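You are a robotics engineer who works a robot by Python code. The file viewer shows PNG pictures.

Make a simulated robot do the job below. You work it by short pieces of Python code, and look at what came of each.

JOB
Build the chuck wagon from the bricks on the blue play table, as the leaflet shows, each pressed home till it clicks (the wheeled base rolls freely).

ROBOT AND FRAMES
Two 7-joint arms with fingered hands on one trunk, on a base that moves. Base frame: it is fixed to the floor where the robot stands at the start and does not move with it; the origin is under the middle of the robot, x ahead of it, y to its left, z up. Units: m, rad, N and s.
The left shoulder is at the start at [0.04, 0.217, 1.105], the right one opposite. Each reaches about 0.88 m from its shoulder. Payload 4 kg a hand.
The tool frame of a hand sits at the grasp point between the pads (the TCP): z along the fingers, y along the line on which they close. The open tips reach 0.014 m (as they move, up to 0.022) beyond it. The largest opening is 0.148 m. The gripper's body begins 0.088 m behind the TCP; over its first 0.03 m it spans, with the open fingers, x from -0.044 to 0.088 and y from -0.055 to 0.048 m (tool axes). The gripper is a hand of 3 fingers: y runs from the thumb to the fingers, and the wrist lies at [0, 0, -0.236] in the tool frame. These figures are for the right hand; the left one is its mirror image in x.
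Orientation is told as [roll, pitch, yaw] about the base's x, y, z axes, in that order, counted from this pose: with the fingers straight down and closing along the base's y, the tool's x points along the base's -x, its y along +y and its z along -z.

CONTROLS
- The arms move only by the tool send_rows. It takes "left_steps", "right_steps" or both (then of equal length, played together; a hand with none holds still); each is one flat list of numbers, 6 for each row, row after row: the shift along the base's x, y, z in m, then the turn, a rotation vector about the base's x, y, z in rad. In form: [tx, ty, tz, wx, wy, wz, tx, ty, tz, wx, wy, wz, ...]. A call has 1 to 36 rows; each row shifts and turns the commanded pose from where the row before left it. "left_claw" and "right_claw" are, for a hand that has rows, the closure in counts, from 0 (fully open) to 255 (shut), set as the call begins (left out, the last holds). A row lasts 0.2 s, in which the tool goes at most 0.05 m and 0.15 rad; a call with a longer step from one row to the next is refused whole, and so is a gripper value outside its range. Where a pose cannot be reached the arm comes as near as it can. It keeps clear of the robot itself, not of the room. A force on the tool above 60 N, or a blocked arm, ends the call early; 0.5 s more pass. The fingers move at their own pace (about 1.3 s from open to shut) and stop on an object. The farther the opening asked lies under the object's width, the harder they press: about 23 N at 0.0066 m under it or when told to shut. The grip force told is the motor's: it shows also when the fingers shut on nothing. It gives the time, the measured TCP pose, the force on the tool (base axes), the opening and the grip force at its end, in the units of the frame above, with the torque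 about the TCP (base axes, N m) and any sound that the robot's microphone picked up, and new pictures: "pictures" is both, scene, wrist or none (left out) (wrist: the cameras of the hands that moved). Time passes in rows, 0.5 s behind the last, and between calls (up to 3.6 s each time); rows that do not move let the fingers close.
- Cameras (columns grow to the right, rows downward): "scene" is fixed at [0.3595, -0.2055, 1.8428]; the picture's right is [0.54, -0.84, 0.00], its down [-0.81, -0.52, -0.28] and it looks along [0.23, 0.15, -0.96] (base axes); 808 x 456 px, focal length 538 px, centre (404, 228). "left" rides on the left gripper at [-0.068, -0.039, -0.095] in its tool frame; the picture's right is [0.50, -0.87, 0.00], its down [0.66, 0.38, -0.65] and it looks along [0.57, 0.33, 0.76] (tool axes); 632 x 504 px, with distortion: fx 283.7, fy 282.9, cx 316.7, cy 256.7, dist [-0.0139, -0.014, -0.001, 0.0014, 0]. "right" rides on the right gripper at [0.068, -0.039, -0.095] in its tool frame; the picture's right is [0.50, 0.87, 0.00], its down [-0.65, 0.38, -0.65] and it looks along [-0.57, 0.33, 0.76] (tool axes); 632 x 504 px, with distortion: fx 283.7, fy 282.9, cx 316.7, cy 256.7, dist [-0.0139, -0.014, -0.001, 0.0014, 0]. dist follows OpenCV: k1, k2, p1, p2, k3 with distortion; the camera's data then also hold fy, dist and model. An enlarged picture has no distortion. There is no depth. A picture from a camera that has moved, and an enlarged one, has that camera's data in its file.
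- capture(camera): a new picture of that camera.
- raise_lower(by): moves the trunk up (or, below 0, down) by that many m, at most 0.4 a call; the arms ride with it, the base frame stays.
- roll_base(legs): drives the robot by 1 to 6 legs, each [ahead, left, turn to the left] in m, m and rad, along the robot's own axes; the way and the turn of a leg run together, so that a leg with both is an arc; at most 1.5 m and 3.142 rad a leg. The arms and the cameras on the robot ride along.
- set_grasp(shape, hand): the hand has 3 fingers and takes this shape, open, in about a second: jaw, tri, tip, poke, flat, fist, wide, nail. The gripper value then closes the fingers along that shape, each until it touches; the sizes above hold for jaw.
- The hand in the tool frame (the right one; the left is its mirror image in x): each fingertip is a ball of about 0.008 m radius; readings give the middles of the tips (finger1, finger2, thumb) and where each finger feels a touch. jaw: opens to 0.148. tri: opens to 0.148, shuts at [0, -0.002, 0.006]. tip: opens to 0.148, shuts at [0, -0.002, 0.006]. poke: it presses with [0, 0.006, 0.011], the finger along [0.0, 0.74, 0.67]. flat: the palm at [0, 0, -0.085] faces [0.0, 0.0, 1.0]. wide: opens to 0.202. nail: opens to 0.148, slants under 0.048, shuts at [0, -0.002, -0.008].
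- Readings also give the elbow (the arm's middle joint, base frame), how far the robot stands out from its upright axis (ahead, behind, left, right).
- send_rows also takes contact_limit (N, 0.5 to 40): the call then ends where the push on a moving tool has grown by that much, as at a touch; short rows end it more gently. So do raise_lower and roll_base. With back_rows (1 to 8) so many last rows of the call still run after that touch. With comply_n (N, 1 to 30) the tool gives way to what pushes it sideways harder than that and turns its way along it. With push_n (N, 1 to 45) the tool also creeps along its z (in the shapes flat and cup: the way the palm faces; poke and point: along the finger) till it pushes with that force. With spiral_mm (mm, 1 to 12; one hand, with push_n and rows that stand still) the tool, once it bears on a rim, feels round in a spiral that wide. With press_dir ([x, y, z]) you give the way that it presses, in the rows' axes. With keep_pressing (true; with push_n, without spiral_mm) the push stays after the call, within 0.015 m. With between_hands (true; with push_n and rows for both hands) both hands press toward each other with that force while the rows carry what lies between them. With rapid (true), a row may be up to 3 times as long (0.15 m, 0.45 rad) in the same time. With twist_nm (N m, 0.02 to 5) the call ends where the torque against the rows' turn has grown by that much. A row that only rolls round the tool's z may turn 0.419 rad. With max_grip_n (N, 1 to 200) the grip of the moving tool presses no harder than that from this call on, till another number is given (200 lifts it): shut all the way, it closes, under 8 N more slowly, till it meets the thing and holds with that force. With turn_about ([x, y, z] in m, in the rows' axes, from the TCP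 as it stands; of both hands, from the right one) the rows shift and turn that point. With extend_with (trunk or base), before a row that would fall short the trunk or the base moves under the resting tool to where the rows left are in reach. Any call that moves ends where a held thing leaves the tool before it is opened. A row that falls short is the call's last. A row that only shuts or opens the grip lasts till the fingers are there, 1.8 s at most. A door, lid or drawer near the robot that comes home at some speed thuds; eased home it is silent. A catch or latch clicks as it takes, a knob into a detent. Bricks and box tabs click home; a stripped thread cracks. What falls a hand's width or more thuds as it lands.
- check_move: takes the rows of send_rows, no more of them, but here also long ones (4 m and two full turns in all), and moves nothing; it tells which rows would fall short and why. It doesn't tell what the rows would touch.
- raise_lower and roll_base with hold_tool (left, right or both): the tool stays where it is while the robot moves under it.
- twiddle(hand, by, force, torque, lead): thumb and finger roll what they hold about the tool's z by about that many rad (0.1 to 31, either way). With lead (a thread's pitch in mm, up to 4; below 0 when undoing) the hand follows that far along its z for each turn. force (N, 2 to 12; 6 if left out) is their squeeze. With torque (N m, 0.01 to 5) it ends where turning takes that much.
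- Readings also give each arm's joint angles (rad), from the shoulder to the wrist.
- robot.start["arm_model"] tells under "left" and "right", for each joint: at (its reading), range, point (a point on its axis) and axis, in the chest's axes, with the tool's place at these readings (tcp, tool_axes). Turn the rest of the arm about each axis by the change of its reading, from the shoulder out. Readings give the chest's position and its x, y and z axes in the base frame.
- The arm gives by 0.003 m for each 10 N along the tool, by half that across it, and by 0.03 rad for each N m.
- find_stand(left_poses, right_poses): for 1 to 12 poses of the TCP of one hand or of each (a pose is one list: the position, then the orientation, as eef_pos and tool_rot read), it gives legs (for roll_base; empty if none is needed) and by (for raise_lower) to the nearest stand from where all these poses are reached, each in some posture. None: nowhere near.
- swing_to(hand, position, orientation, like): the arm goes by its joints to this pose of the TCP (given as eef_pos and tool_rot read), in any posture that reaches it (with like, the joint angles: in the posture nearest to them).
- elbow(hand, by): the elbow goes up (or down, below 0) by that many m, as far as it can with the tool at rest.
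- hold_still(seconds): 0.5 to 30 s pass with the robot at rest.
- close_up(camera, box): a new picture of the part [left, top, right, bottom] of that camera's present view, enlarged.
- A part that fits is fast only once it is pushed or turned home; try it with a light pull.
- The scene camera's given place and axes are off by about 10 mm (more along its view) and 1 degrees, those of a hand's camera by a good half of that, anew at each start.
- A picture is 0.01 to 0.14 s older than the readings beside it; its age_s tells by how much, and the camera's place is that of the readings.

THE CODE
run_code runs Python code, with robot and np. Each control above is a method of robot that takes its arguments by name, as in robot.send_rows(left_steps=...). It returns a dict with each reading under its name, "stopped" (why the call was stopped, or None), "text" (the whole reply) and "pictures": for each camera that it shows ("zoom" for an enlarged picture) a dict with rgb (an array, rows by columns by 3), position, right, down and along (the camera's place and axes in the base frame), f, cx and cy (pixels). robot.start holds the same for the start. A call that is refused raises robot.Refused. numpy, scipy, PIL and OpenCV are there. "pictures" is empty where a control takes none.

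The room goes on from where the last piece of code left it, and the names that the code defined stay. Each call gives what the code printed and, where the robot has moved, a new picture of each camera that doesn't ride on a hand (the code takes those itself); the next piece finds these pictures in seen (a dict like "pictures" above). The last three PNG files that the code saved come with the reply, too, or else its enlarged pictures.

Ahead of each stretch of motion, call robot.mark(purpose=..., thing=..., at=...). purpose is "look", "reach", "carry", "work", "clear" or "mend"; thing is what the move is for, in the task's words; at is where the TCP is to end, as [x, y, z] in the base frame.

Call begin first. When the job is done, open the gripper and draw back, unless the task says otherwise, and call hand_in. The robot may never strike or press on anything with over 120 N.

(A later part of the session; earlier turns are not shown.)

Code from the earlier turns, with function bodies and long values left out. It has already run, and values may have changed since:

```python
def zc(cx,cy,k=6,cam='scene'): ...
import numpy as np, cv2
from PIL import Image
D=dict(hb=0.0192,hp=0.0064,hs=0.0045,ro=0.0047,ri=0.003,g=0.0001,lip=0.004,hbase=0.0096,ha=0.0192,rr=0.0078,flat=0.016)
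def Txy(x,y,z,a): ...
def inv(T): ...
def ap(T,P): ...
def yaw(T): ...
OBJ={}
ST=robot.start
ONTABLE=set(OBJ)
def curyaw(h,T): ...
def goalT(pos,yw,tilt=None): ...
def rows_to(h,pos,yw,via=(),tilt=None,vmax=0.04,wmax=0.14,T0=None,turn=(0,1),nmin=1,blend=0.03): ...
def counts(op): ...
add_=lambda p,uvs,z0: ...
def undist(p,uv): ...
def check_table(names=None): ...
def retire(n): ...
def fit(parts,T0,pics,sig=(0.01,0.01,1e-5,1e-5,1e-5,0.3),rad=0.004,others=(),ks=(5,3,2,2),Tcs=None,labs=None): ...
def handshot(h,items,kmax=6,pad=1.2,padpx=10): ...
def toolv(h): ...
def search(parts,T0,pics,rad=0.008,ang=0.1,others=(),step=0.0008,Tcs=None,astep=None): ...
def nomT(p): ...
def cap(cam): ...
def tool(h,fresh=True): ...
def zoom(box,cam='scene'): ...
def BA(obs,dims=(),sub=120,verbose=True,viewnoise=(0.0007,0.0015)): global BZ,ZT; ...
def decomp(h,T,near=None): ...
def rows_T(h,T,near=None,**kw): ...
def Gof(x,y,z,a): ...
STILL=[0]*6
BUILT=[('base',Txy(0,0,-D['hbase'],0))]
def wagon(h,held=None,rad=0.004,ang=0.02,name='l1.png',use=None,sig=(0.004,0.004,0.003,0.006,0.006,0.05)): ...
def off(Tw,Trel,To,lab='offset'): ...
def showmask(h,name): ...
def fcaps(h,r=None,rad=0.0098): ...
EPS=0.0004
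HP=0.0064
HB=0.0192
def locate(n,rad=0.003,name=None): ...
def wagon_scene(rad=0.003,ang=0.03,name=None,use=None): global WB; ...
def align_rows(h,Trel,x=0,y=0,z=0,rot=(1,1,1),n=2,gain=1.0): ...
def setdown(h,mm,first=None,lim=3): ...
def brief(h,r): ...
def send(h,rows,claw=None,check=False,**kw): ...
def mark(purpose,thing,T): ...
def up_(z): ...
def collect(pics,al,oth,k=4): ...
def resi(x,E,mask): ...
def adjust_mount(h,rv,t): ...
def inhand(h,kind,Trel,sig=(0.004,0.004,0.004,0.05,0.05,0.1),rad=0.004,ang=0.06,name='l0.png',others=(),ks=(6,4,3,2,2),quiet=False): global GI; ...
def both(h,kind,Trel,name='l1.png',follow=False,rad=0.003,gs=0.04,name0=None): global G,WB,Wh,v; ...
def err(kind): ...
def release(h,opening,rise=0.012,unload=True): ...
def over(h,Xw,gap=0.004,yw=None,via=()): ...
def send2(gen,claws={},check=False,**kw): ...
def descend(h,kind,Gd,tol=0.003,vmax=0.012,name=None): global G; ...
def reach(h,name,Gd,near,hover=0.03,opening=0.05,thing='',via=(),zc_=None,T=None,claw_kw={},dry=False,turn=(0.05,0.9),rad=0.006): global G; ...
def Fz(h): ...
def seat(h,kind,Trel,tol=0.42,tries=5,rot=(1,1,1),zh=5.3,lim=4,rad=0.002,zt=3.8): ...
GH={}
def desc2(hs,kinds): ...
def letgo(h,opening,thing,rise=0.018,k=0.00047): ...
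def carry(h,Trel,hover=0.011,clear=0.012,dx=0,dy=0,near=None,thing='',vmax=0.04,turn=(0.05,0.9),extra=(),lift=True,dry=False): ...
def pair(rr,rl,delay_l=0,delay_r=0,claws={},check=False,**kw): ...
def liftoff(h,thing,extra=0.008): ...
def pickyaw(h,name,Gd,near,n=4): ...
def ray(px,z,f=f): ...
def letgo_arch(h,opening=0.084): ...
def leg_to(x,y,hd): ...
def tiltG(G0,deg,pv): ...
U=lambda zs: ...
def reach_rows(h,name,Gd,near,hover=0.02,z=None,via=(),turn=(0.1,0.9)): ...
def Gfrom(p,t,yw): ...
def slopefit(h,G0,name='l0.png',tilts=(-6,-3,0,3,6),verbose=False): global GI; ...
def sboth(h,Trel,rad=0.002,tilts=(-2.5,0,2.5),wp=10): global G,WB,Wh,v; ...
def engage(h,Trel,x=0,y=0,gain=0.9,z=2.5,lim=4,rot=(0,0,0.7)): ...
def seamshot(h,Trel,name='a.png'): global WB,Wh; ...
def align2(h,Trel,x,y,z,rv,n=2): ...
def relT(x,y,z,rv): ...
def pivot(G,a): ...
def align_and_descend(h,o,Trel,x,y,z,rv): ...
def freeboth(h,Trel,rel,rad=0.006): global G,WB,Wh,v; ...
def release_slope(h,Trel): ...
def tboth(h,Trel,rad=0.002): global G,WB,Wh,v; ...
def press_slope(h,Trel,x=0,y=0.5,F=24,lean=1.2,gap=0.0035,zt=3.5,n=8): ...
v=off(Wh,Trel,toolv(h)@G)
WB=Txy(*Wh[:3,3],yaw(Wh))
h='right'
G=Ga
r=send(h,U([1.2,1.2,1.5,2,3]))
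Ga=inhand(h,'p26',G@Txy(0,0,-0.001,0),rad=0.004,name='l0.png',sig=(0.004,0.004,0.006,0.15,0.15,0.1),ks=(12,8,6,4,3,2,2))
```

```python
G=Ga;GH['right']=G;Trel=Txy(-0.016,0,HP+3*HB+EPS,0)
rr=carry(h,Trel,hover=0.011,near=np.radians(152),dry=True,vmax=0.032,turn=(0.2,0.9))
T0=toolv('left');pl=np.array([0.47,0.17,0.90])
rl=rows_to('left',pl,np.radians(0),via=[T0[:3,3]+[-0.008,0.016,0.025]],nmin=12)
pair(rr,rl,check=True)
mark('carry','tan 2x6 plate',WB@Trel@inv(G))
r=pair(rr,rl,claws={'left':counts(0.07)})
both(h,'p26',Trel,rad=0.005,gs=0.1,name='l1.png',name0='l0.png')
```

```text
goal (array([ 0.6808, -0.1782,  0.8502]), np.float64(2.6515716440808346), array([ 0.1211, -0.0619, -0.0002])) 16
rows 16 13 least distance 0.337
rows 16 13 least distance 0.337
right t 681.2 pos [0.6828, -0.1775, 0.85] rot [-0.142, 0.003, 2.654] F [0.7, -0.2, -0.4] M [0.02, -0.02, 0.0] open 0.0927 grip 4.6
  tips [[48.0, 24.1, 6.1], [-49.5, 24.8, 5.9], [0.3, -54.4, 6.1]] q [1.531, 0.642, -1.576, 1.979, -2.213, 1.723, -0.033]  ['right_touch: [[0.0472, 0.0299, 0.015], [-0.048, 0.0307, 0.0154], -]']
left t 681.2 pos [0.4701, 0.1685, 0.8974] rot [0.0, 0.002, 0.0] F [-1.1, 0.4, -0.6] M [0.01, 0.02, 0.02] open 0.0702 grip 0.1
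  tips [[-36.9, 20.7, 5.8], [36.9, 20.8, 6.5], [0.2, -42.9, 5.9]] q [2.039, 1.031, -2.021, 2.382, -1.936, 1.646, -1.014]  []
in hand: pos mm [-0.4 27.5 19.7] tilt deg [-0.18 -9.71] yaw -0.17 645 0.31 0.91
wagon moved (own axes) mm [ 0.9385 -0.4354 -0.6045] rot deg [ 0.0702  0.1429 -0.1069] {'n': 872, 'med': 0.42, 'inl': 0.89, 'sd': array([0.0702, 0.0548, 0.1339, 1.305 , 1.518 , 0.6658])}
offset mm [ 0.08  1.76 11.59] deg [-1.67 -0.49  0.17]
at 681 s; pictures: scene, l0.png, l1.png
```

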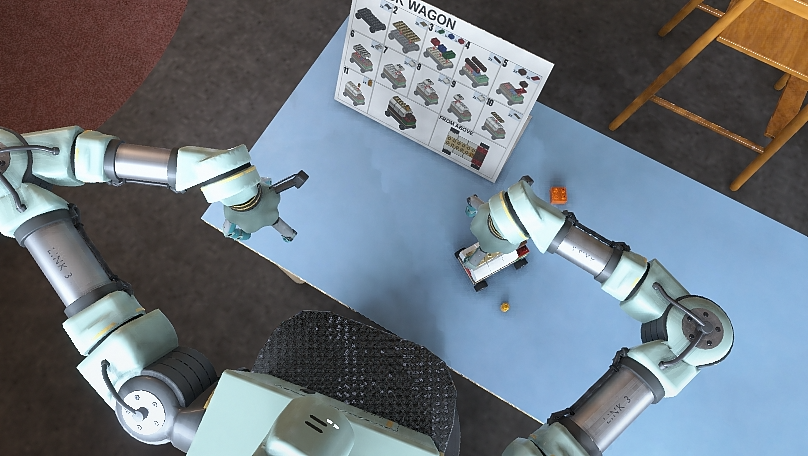

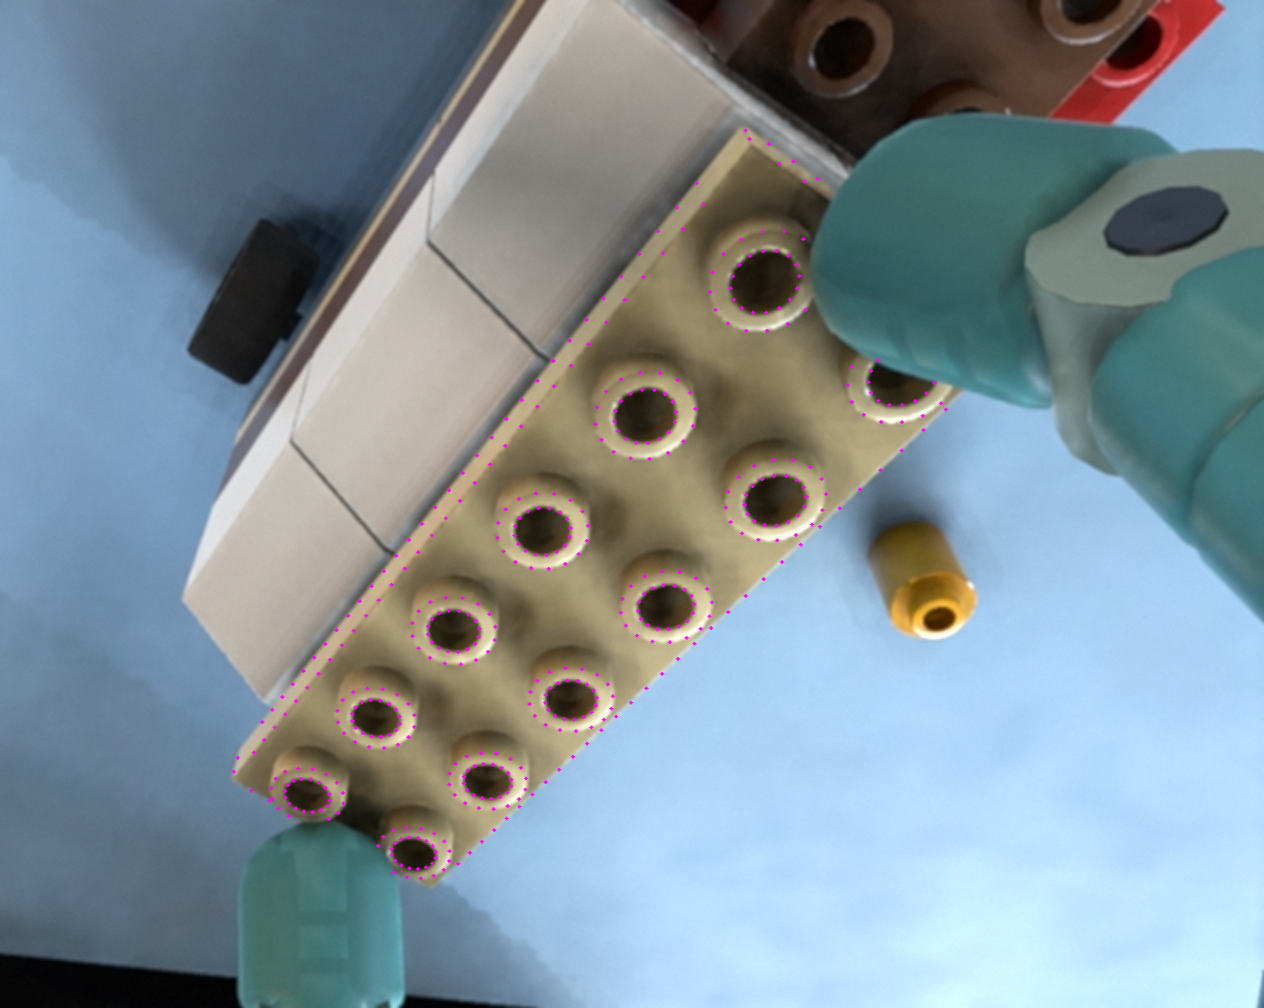

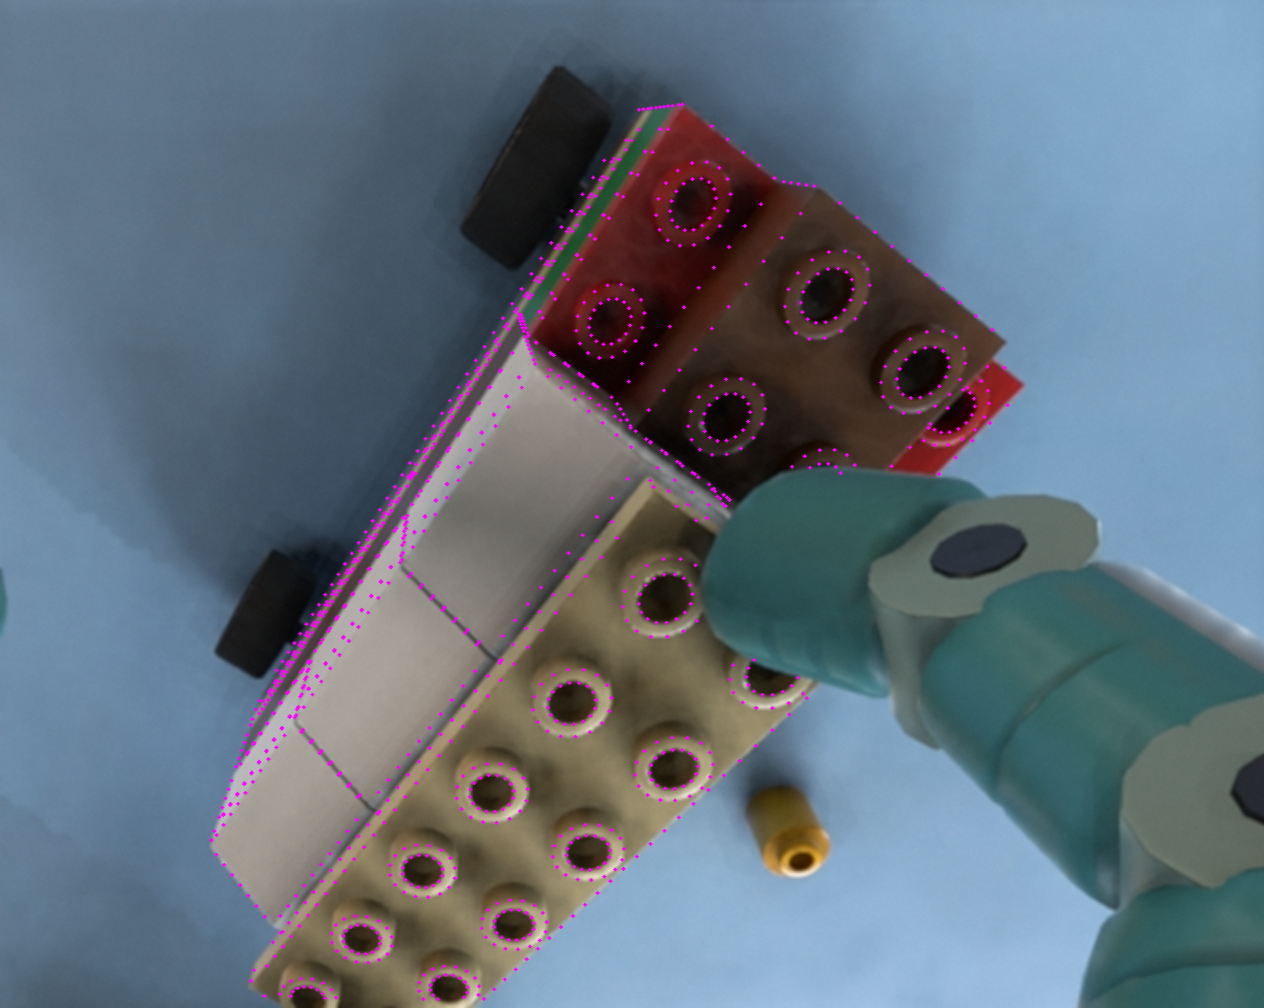

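```python
r=send(h,align_rows(h,Trel,0,0,5.5,rot=(0.9,1,1),n=3))
both(h,'p26',Trel,rad=0.002,gs=0.06,name='l1.png')
cap('scene')
p=zc(470,135,6,'scene');Image.fromarray(p['rgb']).resize((1616,912),Image.LANCZOS).save('a.png')
p=zc(385,100,6,'scene');Image.fromarray(p['rgb']).resize((1616,912),Image.LANCZOS).save('b.png')
```

```text
right t 682.3 pos [0.6812, -0.1797, 0.846] rot [-0.161, -0.007, 2.651] F [-1.2, -0.6, -0.1] M [-0.03, -0.01, 0.03] open 0.0927 grip 5.4
  tips [[48.0, 24.1, 6.1], [-49.5, 24.8, 5.9], [0.3, -54.4, 6.1]] q [1.508, 0.661, -1.567, 1.993, -2.218, 1.696, -0.026]  ['right_touch: [[0.0473, 0.0283, 0.0156], [-0.0483, 0.0302, 0.0147], -]']
in hand: pos mm [-0.4 27.5 19.8] tilt deg [-0.11 -9.73] yaw -0.15 641 0.33 0.9
wagon moved (own axes) mm [-0.7275 -0.971   1.4283] rot deg [-0.0056  0.2009 -0.0072] {'n': 934, 'med': 0.53, 'inl': 0.81, 'sd': array([0.0823, 0.0695, 0.1431, 1.6528, 1.7378, 0.8415])}
offset mm [-0.06  0.11  5.52] deg [-0.62  0.06  0.08]
at 682 s; pictures: scene, l1.png, a.png, b.png
```

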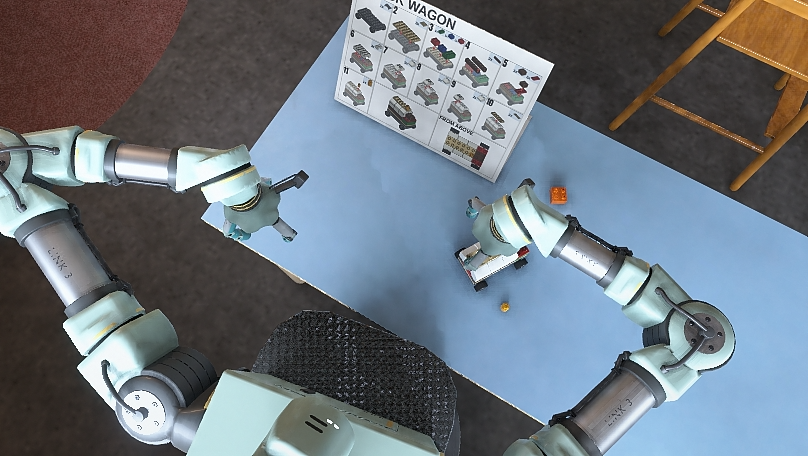

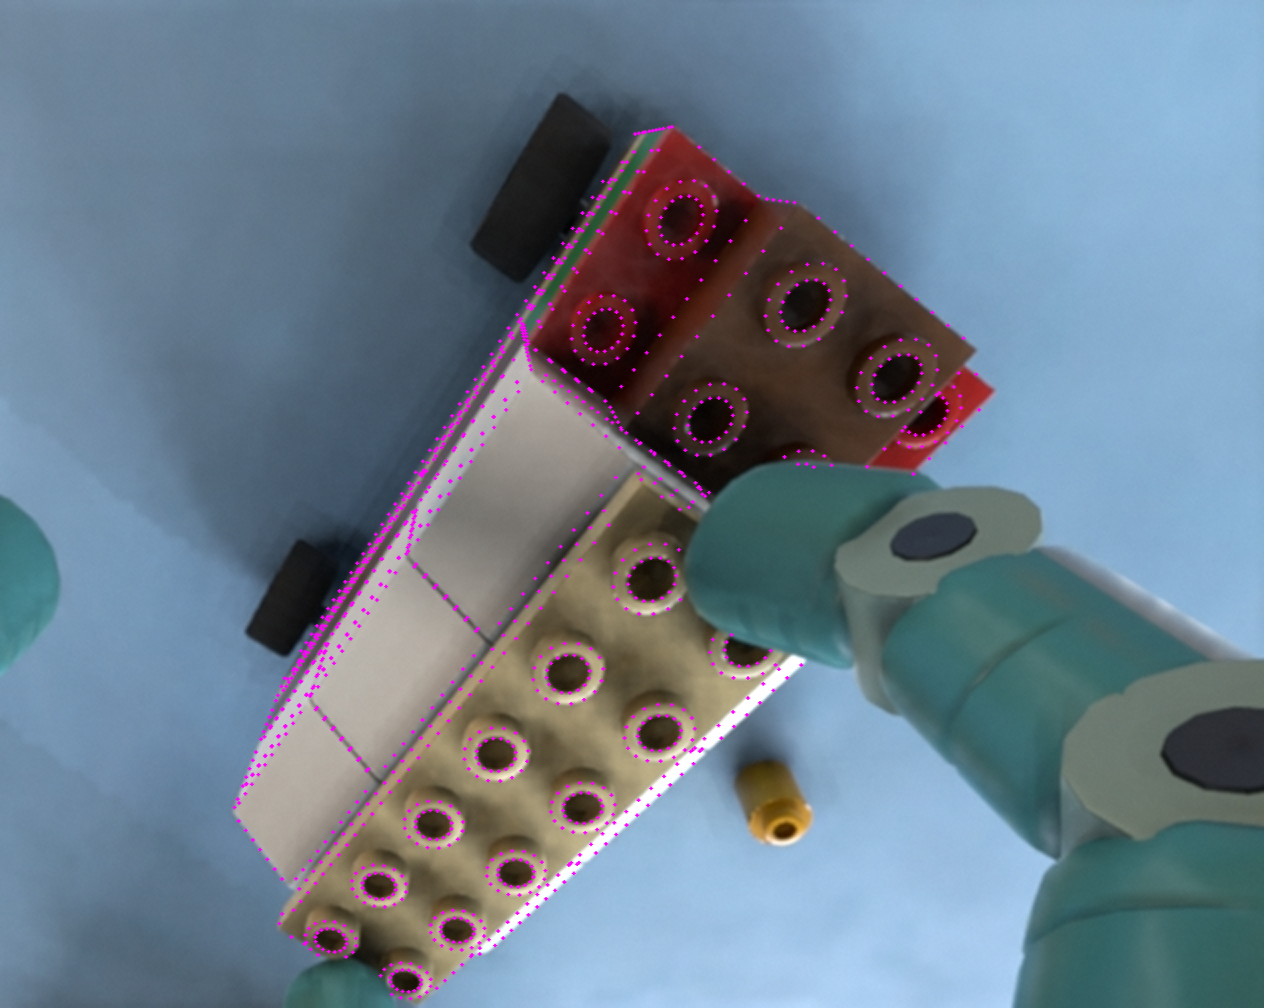

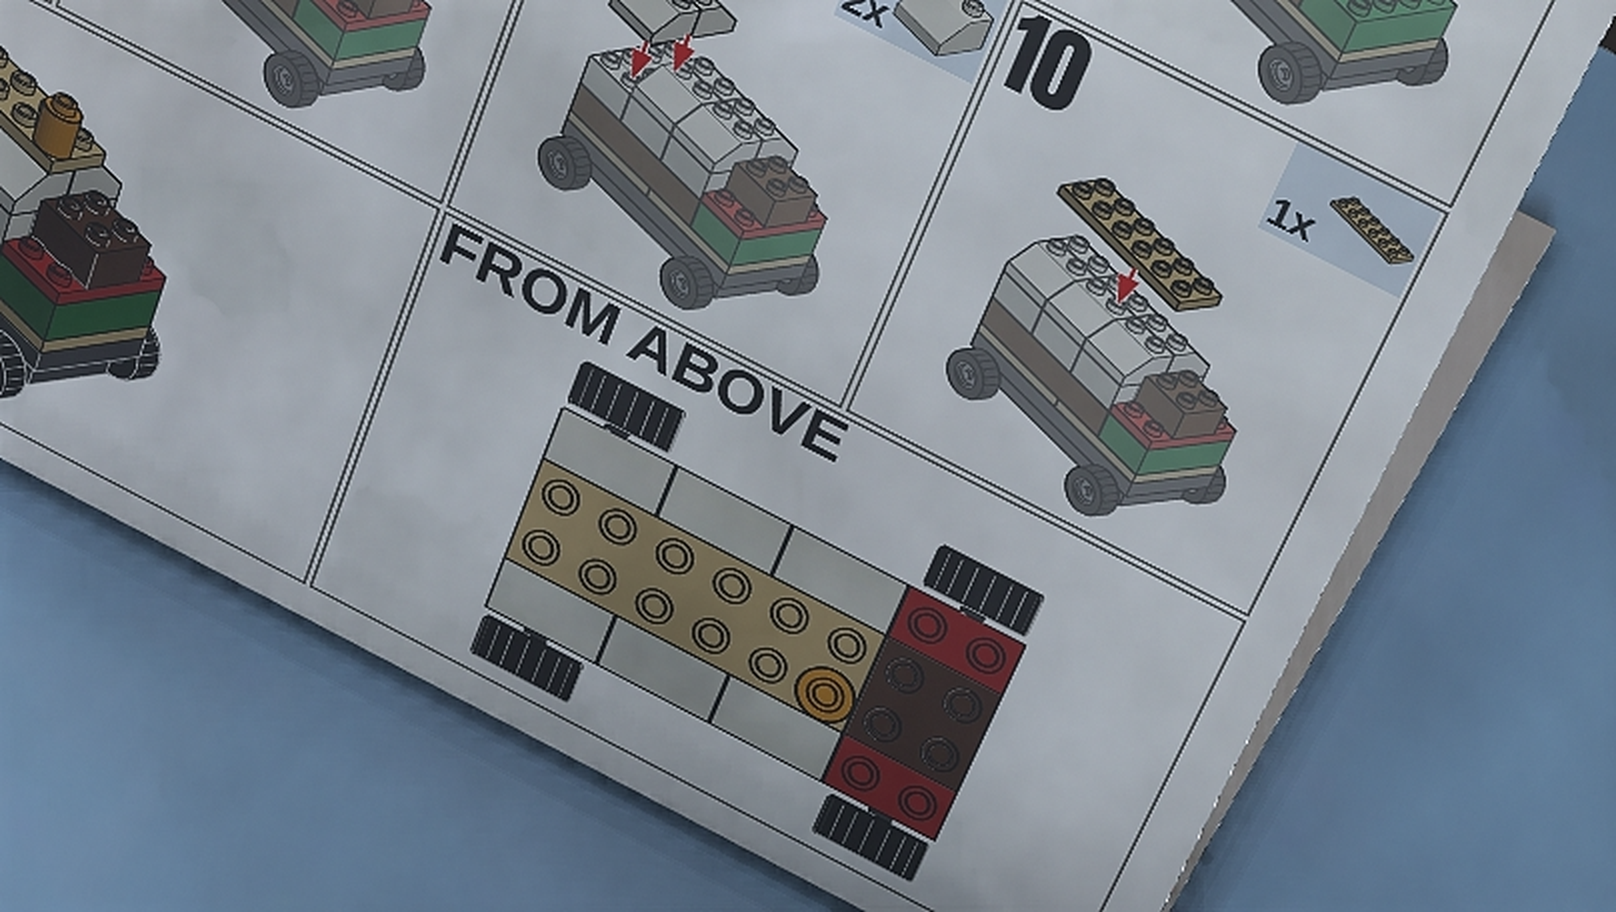

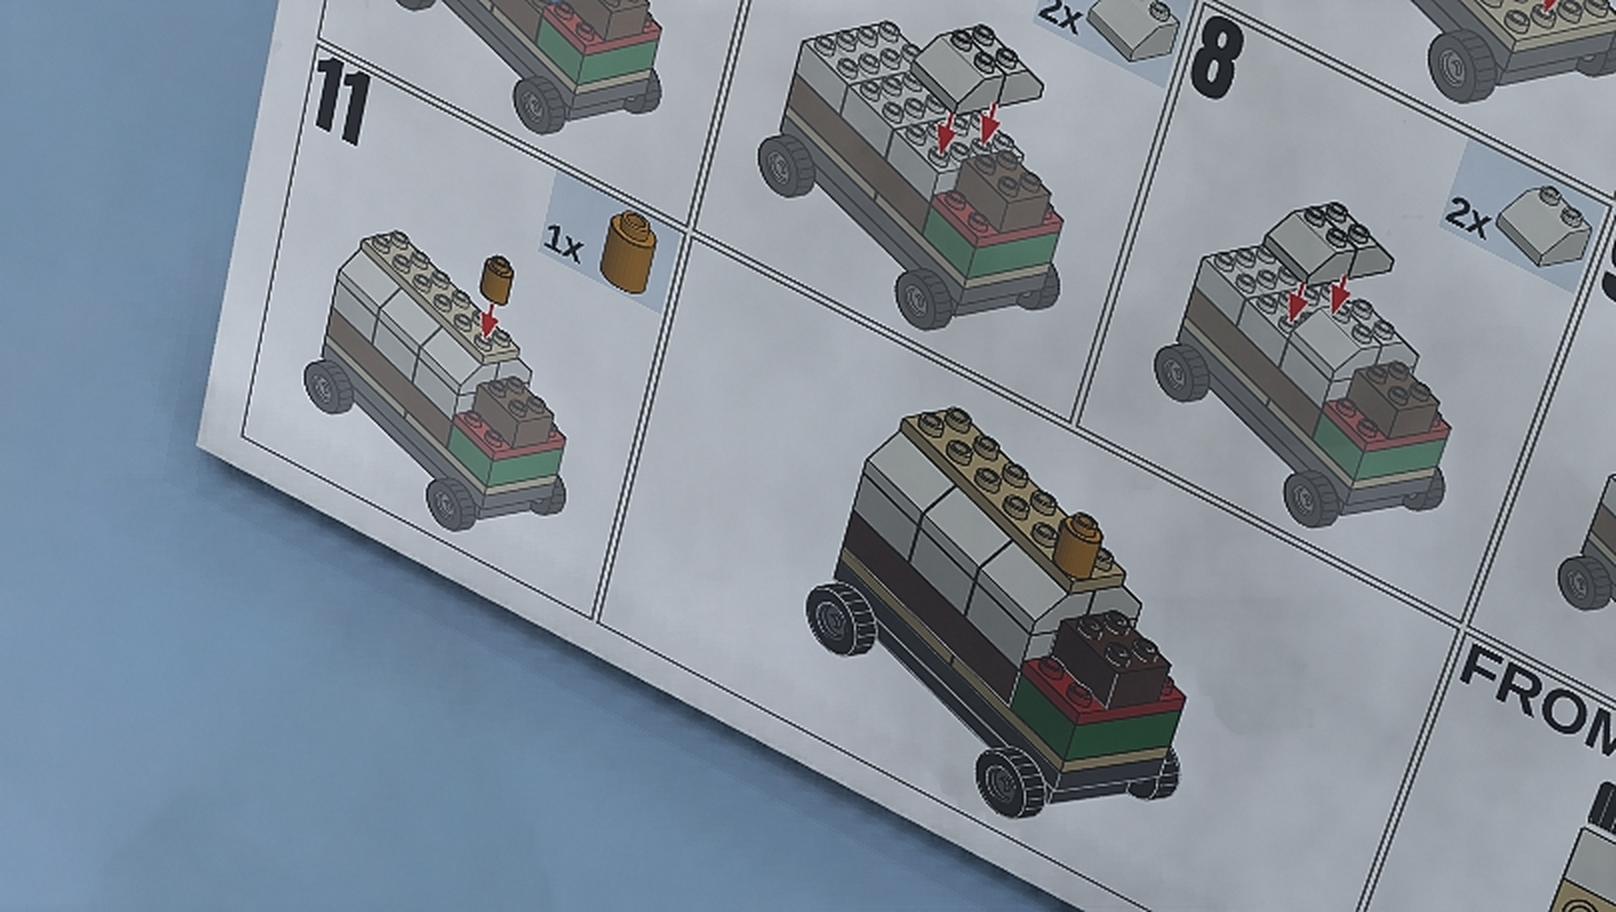

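```python
r=send(h,align_rows(h,Trel,0,0,2.4,rot=(0,0,0),n=4,gain=0.3),contact_limit=4)
both(h,'p26',Trel,rad=0.002,gs=0.06,name='l1.png')
```

```text
right t 683.4 pos [0.6812, -0.1806, 0.8437] rot [-0.159, -0.007, 2.651] F [-0.4, -1.5, 1.0] M [-0.07, 0.0, 0.02] open 0.0926 grip 4.7
  tips [[48.0, 24.1, 6.1], [-49.5, 24.8, 5.9], [0.3, -54.4, 6.1]] q [1.504, 0.661, -1.569, 1.991, -2.222, 1.693, -0.024]  ['right_touch: [[0.0469, 0.029, 0.0147], [-0.0477, 0.0304, 0.0155], -]']
in hand: pos mm [-0.4 27.5 19.8] tilt deg [-0.02 -8.82] yaw -0.11 640 0.33 0.92
wagon moved (own axes) mm [ 0.8779  0.2744 -0.9362] rot deg [-0.0053  0.2058  0.063 ] {'n': 935, 'med': 0.55, 'inl': 0.81, 'sd': array([0.0849, 0.0706, 0.1427, 1.6574, 1.7758, 0.8672])}
offset mm [0.04 0.01 3.7 ] deg [0.29 0.11 0.02]
at 683 s; pictures: scene, l1.png
```

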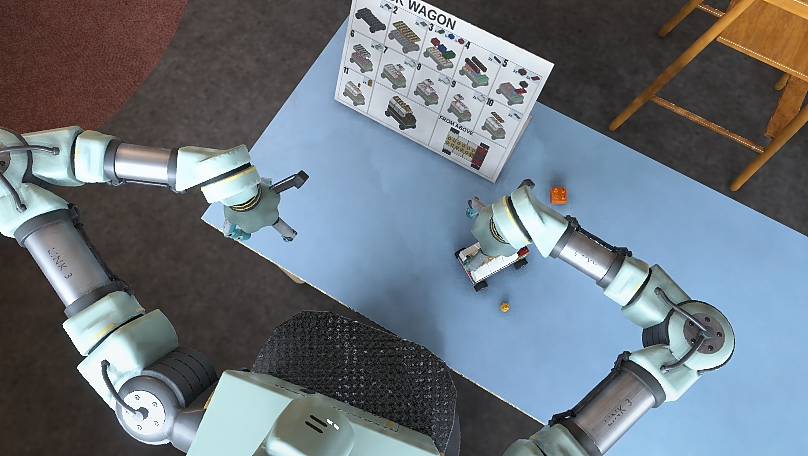

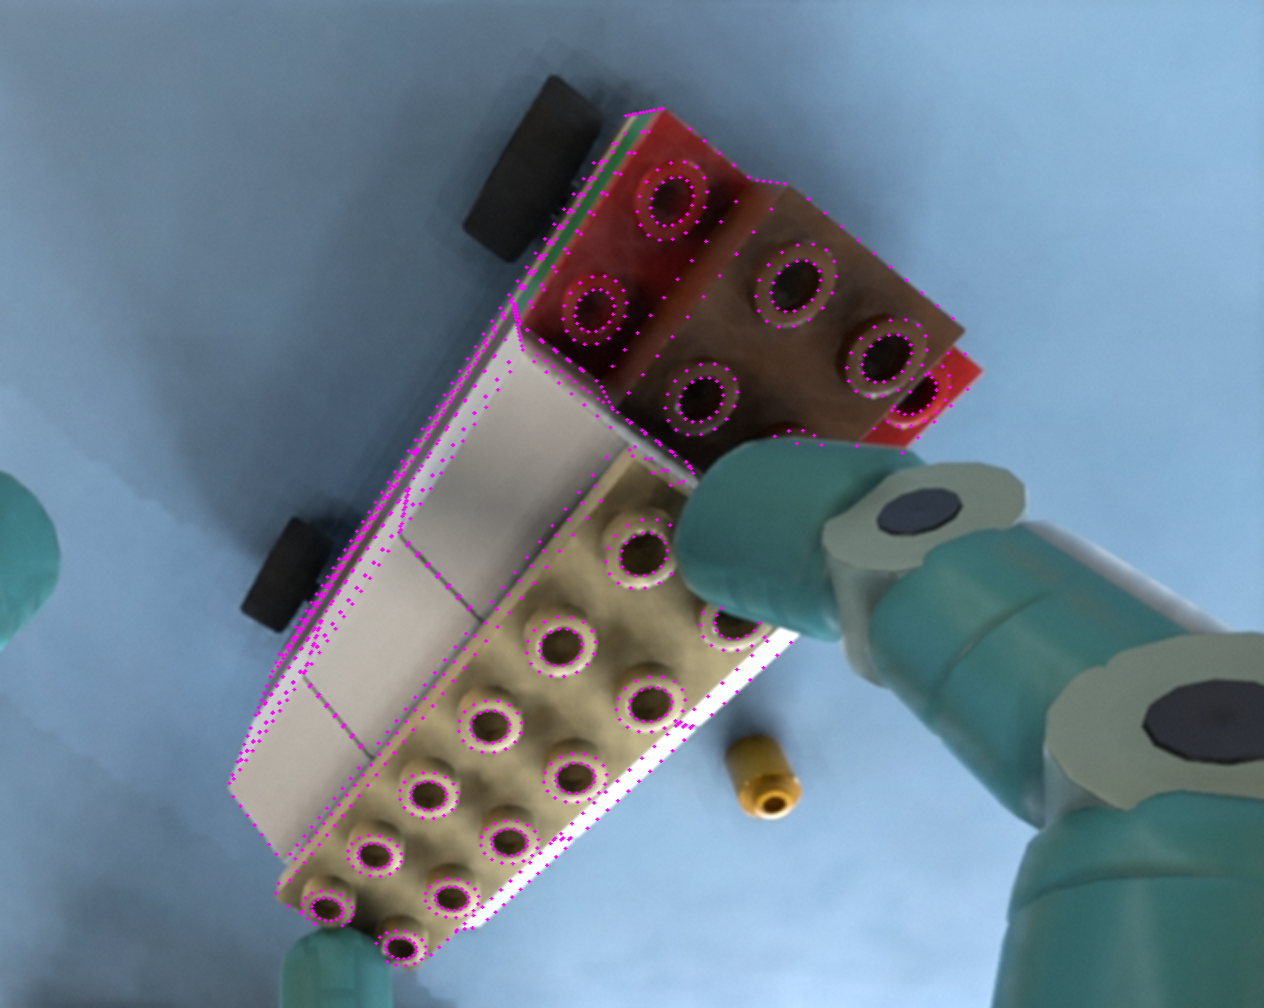

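```python
print(ap(toolv(h),np.array(ST['right_fingertips'])), ap(WB@Trel,[0,0,0.0037+0.006+0.0041]))
rel=relT(*v[:3],v[3:])
mark('clear','tan 2x6 plate',toolv(h)[:3,3]+up_(0.011))
send(h,U([0.3,1.2,3.5,6]),claw=counts(0.108))
G=inv(toolv(h))@WB@Trel@rel
both(h,'p26',Trel,rad=0.005,gs=0.06,name='l1.png')
print(ap(toolv(h),np.array(ST['right_fingertips'])))
```

```text
[[ 0.7128 -0.2231  0.8334]
 [ 0.6265 -0.1779  0.834 ]
 [ 0.7073 -0.1323  0.8461]] [ 0.6692 -0.2012  0.8296]
right t 685.3 pos [0.6805, -0.1803, 0.854] rot [-0.159, -0.007, 2.651] F [-1.1, 1.8, -0.3] M [0.0, 0.06, 0.02] open 0.1084 grip 0.2
  tips [[54.2, 31.0, 5.8], [-53.8, 30.9, 5.6], [0.3, -62.8, 5.5]] q [1.524, 0.665, -1.562, 1.995, -2.206, 1.709, -0.031]  []
in hand: pos mm [-0.5 28.6 29.6] tilt deg [-0.04 -8.49] yaw -0.05 693 0.27 0.92
wagon moved (own axes) mm [-0.2755  0.0662  0.3092] rot deg [-0.0095  0.2567 -0.019 ] {'n': 1018, 'med': 0.56, 'inl': 0.82, 'sd': array([0.0848, 0.0706, 0.1539, 1.6375, 1.771 , 0.857 ])}
offset mm [-0.02 -0.02  3.55] deg [ 0.58  0.08 -0.03]
[[ 0.7148 -0.2323  0.8425]
 [ 0.6195 -0.1815  0.8434]
 [ 0.7108 -0.1253  0.858 ]]
at 685 s; pictures: scene, l1.png
```

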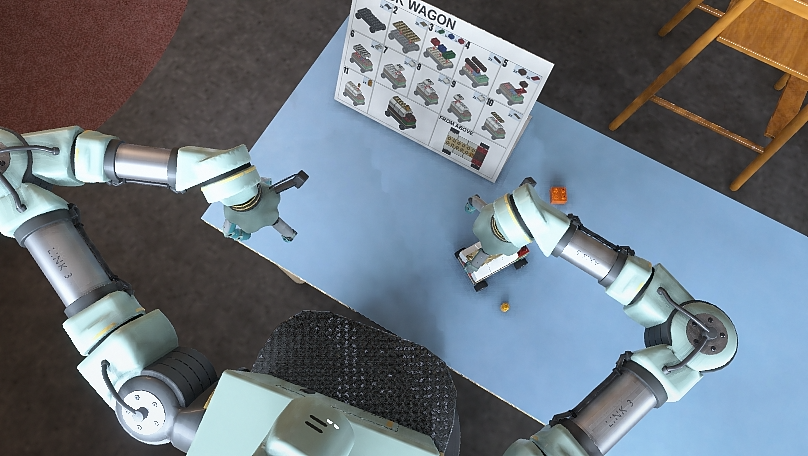

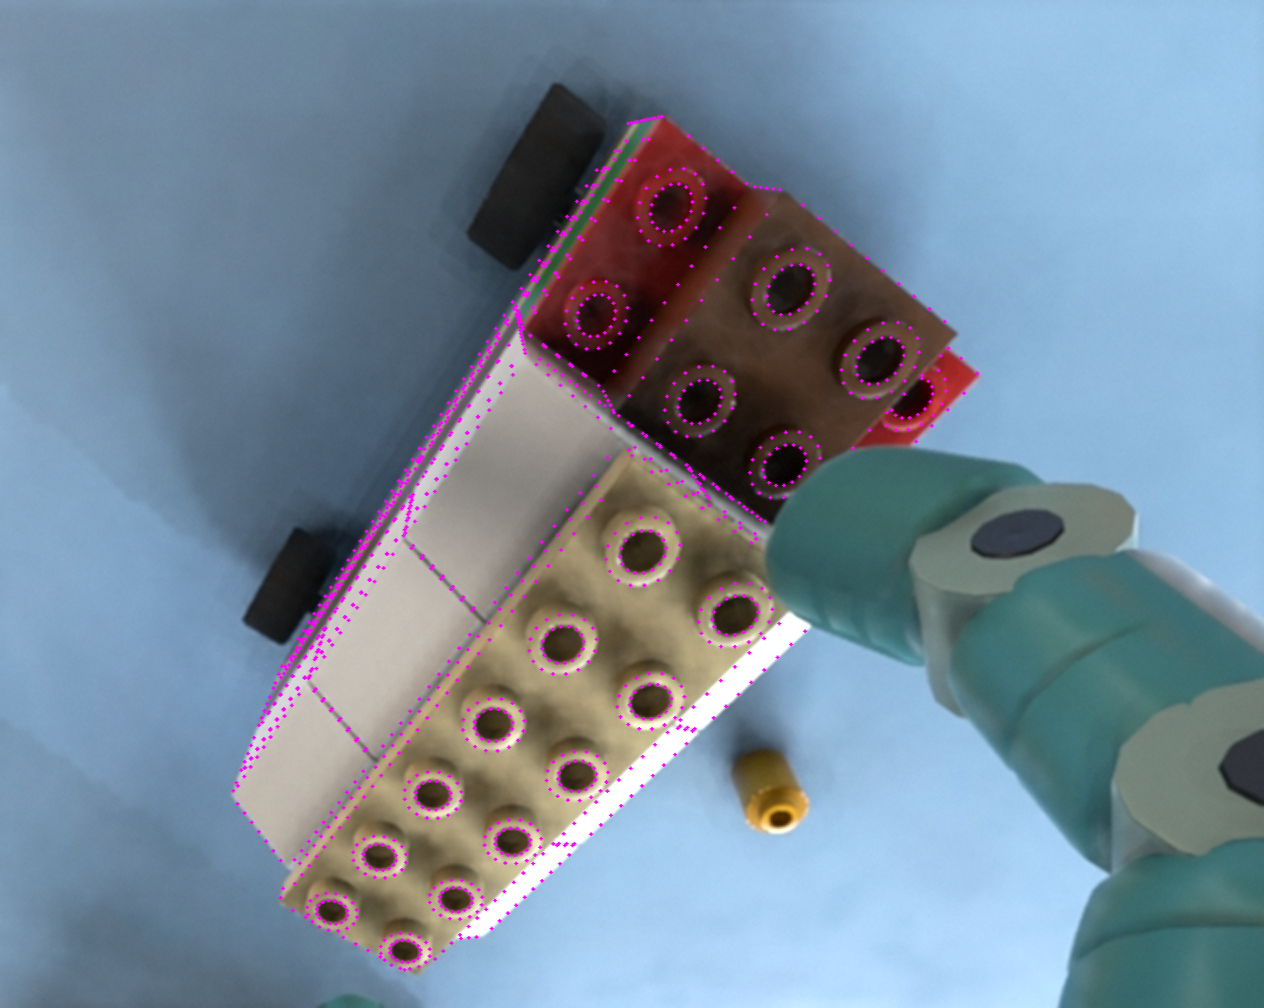

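```python
Xw=ap(Trel,[0,0.0005,0.0036+D['hp']+D['hs']])
mark('work','tan 2x6 plate',ap(WB,Xw)+up_(0.011))
over(h,Xw,gap=0.0045)
r=send(h,[STILL]*8,push_n=43)
G=inv(toolv(h))@WB@Trel@Txy(0,0,0.001,0)
both(h,'p26',Trel,rad=0.005,gs=0.04,name='l1.png')
```

```text
right t 687.1 pos [0.6688, -0.201, 0.8506] rot [-0.007, -0.002, 2.651] F [0.0, 0.1, -0.3] M [-0.01, -0.01, 0.0] open 0.0681 grip 0.0
  tips [[35.1, 20.5, 6.1], [-35.6, 19.5, 5.9], [-0.4, -43.5, 6.2]] q [1.576, 0.628, -1.634, 1.96, -2.166, 1.82, -0.087]  []
right t 689.9 pos [0.672, -0.1972, 0.8355] rot [-0.011, 0.0, 2.651] F [0.6, 0.1, 30.4] M [-0.05, 0.12, 0.04] open 0.0218 grip 10.0
  tips [[15.2, 8.1, 3.2], [-19.1, 11.0, 2.2], [-0.1, -7.9, 3.8]] q [1.546, 0.62, -1.644, 1.941, -2.187, 1.794, -0.08]  ['right_touch: [[0.0133, 0.011, 0.01], [-0.0193, 0.0132, 0.0104], [0.0032, -0.0077, 0.0112]]', 'heard: click']
in hand: pos mm [-2.4  4.1 20.1] tilt deg [ 0.18 -0.15] yaw -0.09 383 0.41 0.86
wagon moved (own axes) mm [-3.0423  1.0655 -0.3561] rot deg [ 0.1406  0.288  -0.0725] {'n': 921, 'med': 0.47, 'inl': 0.78, 'sd': array([0.076 , 0.0646, 0.1421, 1.4012, 1.6604, 0.7888])}
offset mm [ 0.03  0.01 -0.11] deg [ 0.3  -0.11  0.04]
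at 690 s; pictures: scene, l1.png
```

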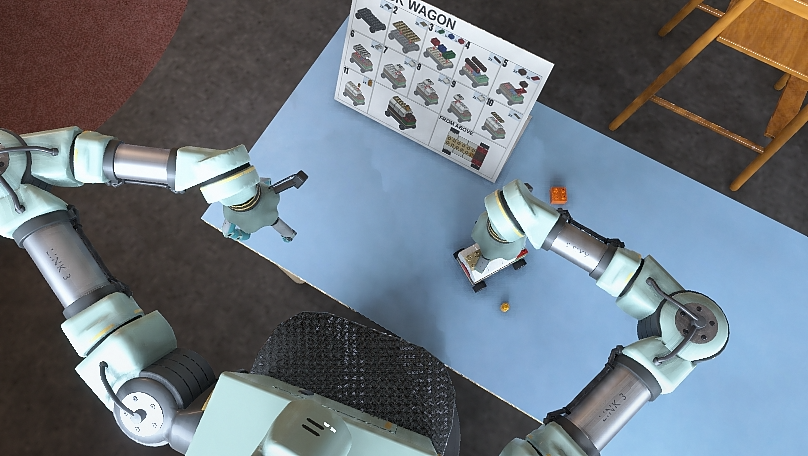

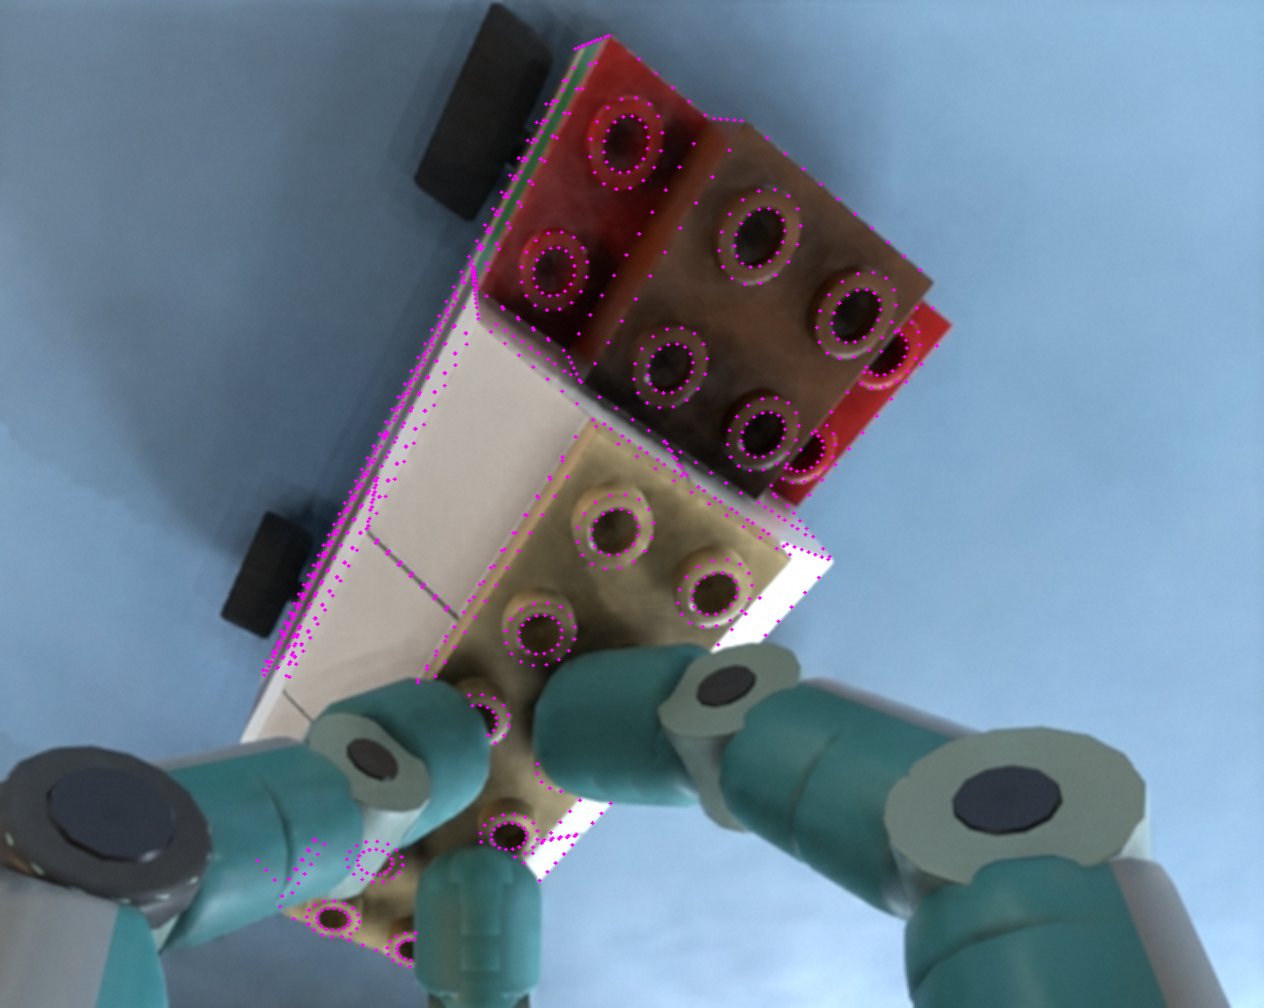

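```python
BUILT.append(('p26',Trel));ONTABLE.discard('p26')
d=0.00047*Fz(h)*1000
mark('clear','tan 2x6 plate',toolv(h)[:3,3]+up_(0.014))
r=send(h,U([d*0.6,d*0.4+2,13]),claw=counts(0.026))
Wh=wagon(h,rad=0.006,name='l1.png');WB=Txy(*Wh[:3,3],yaw(Wh))
print(fcaps(h))
Tw=OBJ['round']['T'];print(ap(inv(WB),Tw[:3,3]))
```

```text
right t 691.1 pos [0.6695, -0.2008, 0.8512] rot [-0.006, -0.002, 2.65] F [-0.1, 0.6, -0.2] M [0.02, -0.02, 0.03] open 0.025 grip 0.1
  tips [[18.2, 12.1, 5.4], [-18.9, 10.5, 6.8], [-0.2, -20.9, 6.6]] q [1.58, 0.628, -1.635, 1.96, -2.162, 1.82, -0.086]  []
wagon moved (own axes) mm [ 2.3924 -0.9337  0.5011] rot deg [ 0.396   0.1553 -0.0558] {'n': 1596, 'med': 0.45, 'inl': 0.8, 'sd': array([0.0611, 0.0506, 0.0736, 0.8869, 1.1182, 0.6167])}
[(array([ 0.6803, -0.222 ,  0.8449]), np.float64(0.0098)), (array([ 0.6958, -0.2513,  0.8851]), 0.0108), (array([ 0.6828, -0.2267,  0.8499]), np.float64(0.009925)), (array([ 0.6947, -0.2493,  0.8919]), 0.0108), (array([ 0.6852, -0.2312,  0.8549]), np.float64(0.01005)), (array([ 0.6936, -0.2473,  0.8986]), 0.0108), (array([ 0.6875, -0.2354,  0.86  ]), np.float64(0.010175)), (array([ 0.6925, -0.2452,  0.9054]), 0.0108), (array([ 0.6895, -0.2393,  0.865 ]), np.float64(0.0103)), (array([ 0.6913, -0.2432,  0.9122]), 0.0108), (array([ 0.6913, -0.2428,  0.87  ]), np.float64(0.010425)), (array([ 0.6902, -0.2412,  0.9189]), 0.0108), (array([ 0.693 , -0.2458,  0.875 ]), np.float64(0.01055)), (array([ 0.6891, -0.2392,  0.9257]), 0.0108), (array([ 0.6944, -0.2486,  0.8801]), np.float64(0.010675)), (array([ 0.688 , -0.2372,  0.9325]), 0.0108), (array([ 0.6958, -0.2513,  0.8851]), np.float64(0.0108)), (array([ 0.6869, -0.2352,  0.9392]), 0.0108), (array([ 0.6455, -0.2014,  0.8436]), np.float64(0.0098)), (array([ 0.6123, -0.2022,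  0.8853]), 0.0108), (array([ 0.6402, -0.2015,  0.8488]), np.float64(0.009925)), (array([ 0.6146, -0.2022,  0.8921]), 0.0108), (array([ 0.635 , -0.2016,  0.854 ]), np.float64(0.01005)), (array([ 0.617 , -0.2022,  0.8988]), 0.0108), (array([ 0.6303, -0.2017,  0.8592]), np.float64(0.010175)), (array([ 0.6193, -0.2022,  0.9056]), 0.0108), (array([ 0.6259, -0.2018,  0.8644]), np.float64(0.0103)), (array([ 0.6216, -0.2022,  0.9123]), 0.0108), (array([ 0.622 , -0.2019,  0.8697]), np.float64(0.010425)), (array([ 0.6239, -0.2022,  0.9191]), 0.0108), (array([ 0.6185, -0.202 ,  0.8749]), np.float64(0.01055)), (array([ 0.6262, -0.2023,  0.9258]), 0.0108), (array([ 0.6153, -0.2021,  0.8801]), np.float64(0.010675)), (array([ 0.6286, -0.2023,  0.9326]), 0.0108), (array([ 0.6123, -0.2022,  0.8853]), np.float64(0.0108)), (array([ 0.6309, -0.2023,  0.9394]), 0.0108), (array([ 0.6797, -0.1807,  0.844 ]), np.float64(0.0098)), (array([ 0.6952, -0.1512,  0.8859]), 0.0108), (array([ 0.6822, -0.176 ,  0.8492]), np.float64(0.009925)), (array([ 0.6941, -0.1533,  0.8926]), 0.0108), (array([ 0.6845, -0.1714,  0.8545]), np.float64(0.01005)), (array([ 0.693 , -0.1554,  0.8993]), 0.0108), (array([ 0.6868, -0.1672,  0.8597]), np.float64(0.010175)), (array([ 0.6919, -0.1575,  0.906 ]), 0.0108), (array([ 0.6888, -0.1633,  0.8649]), np.float64(0.0103)), (array([ 0.6908, -0.1596,  0.9128]), 0.0108), (array([ 0.6907, -0.1598,  0.8702]), np.float64(0.010425)), (array([ 0.6898, -0.1617,  0.9195]), 0.0108), (array([ 0.6923, -0.1567,  0.8754]), np.float64(0.01055)), (array([ 0.6887, -0.1638,  0.9262]), 0.0108), (array([ 0.6938, -0.1539,  0.8806]), np.float64(0.010675)), (array([ 0.6876, -0.1659,  0.933 ]), 0.0108), (array([ 0.6952, -0.1512,  0.8859]), np.float64(0.0108)), (array([ 0.6865, -0.168 ,  0.9397]), 0.0108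)]
[-0.0264 -0.1023 -0.0331]
at 691 s; pictures: scene, l1.png
```

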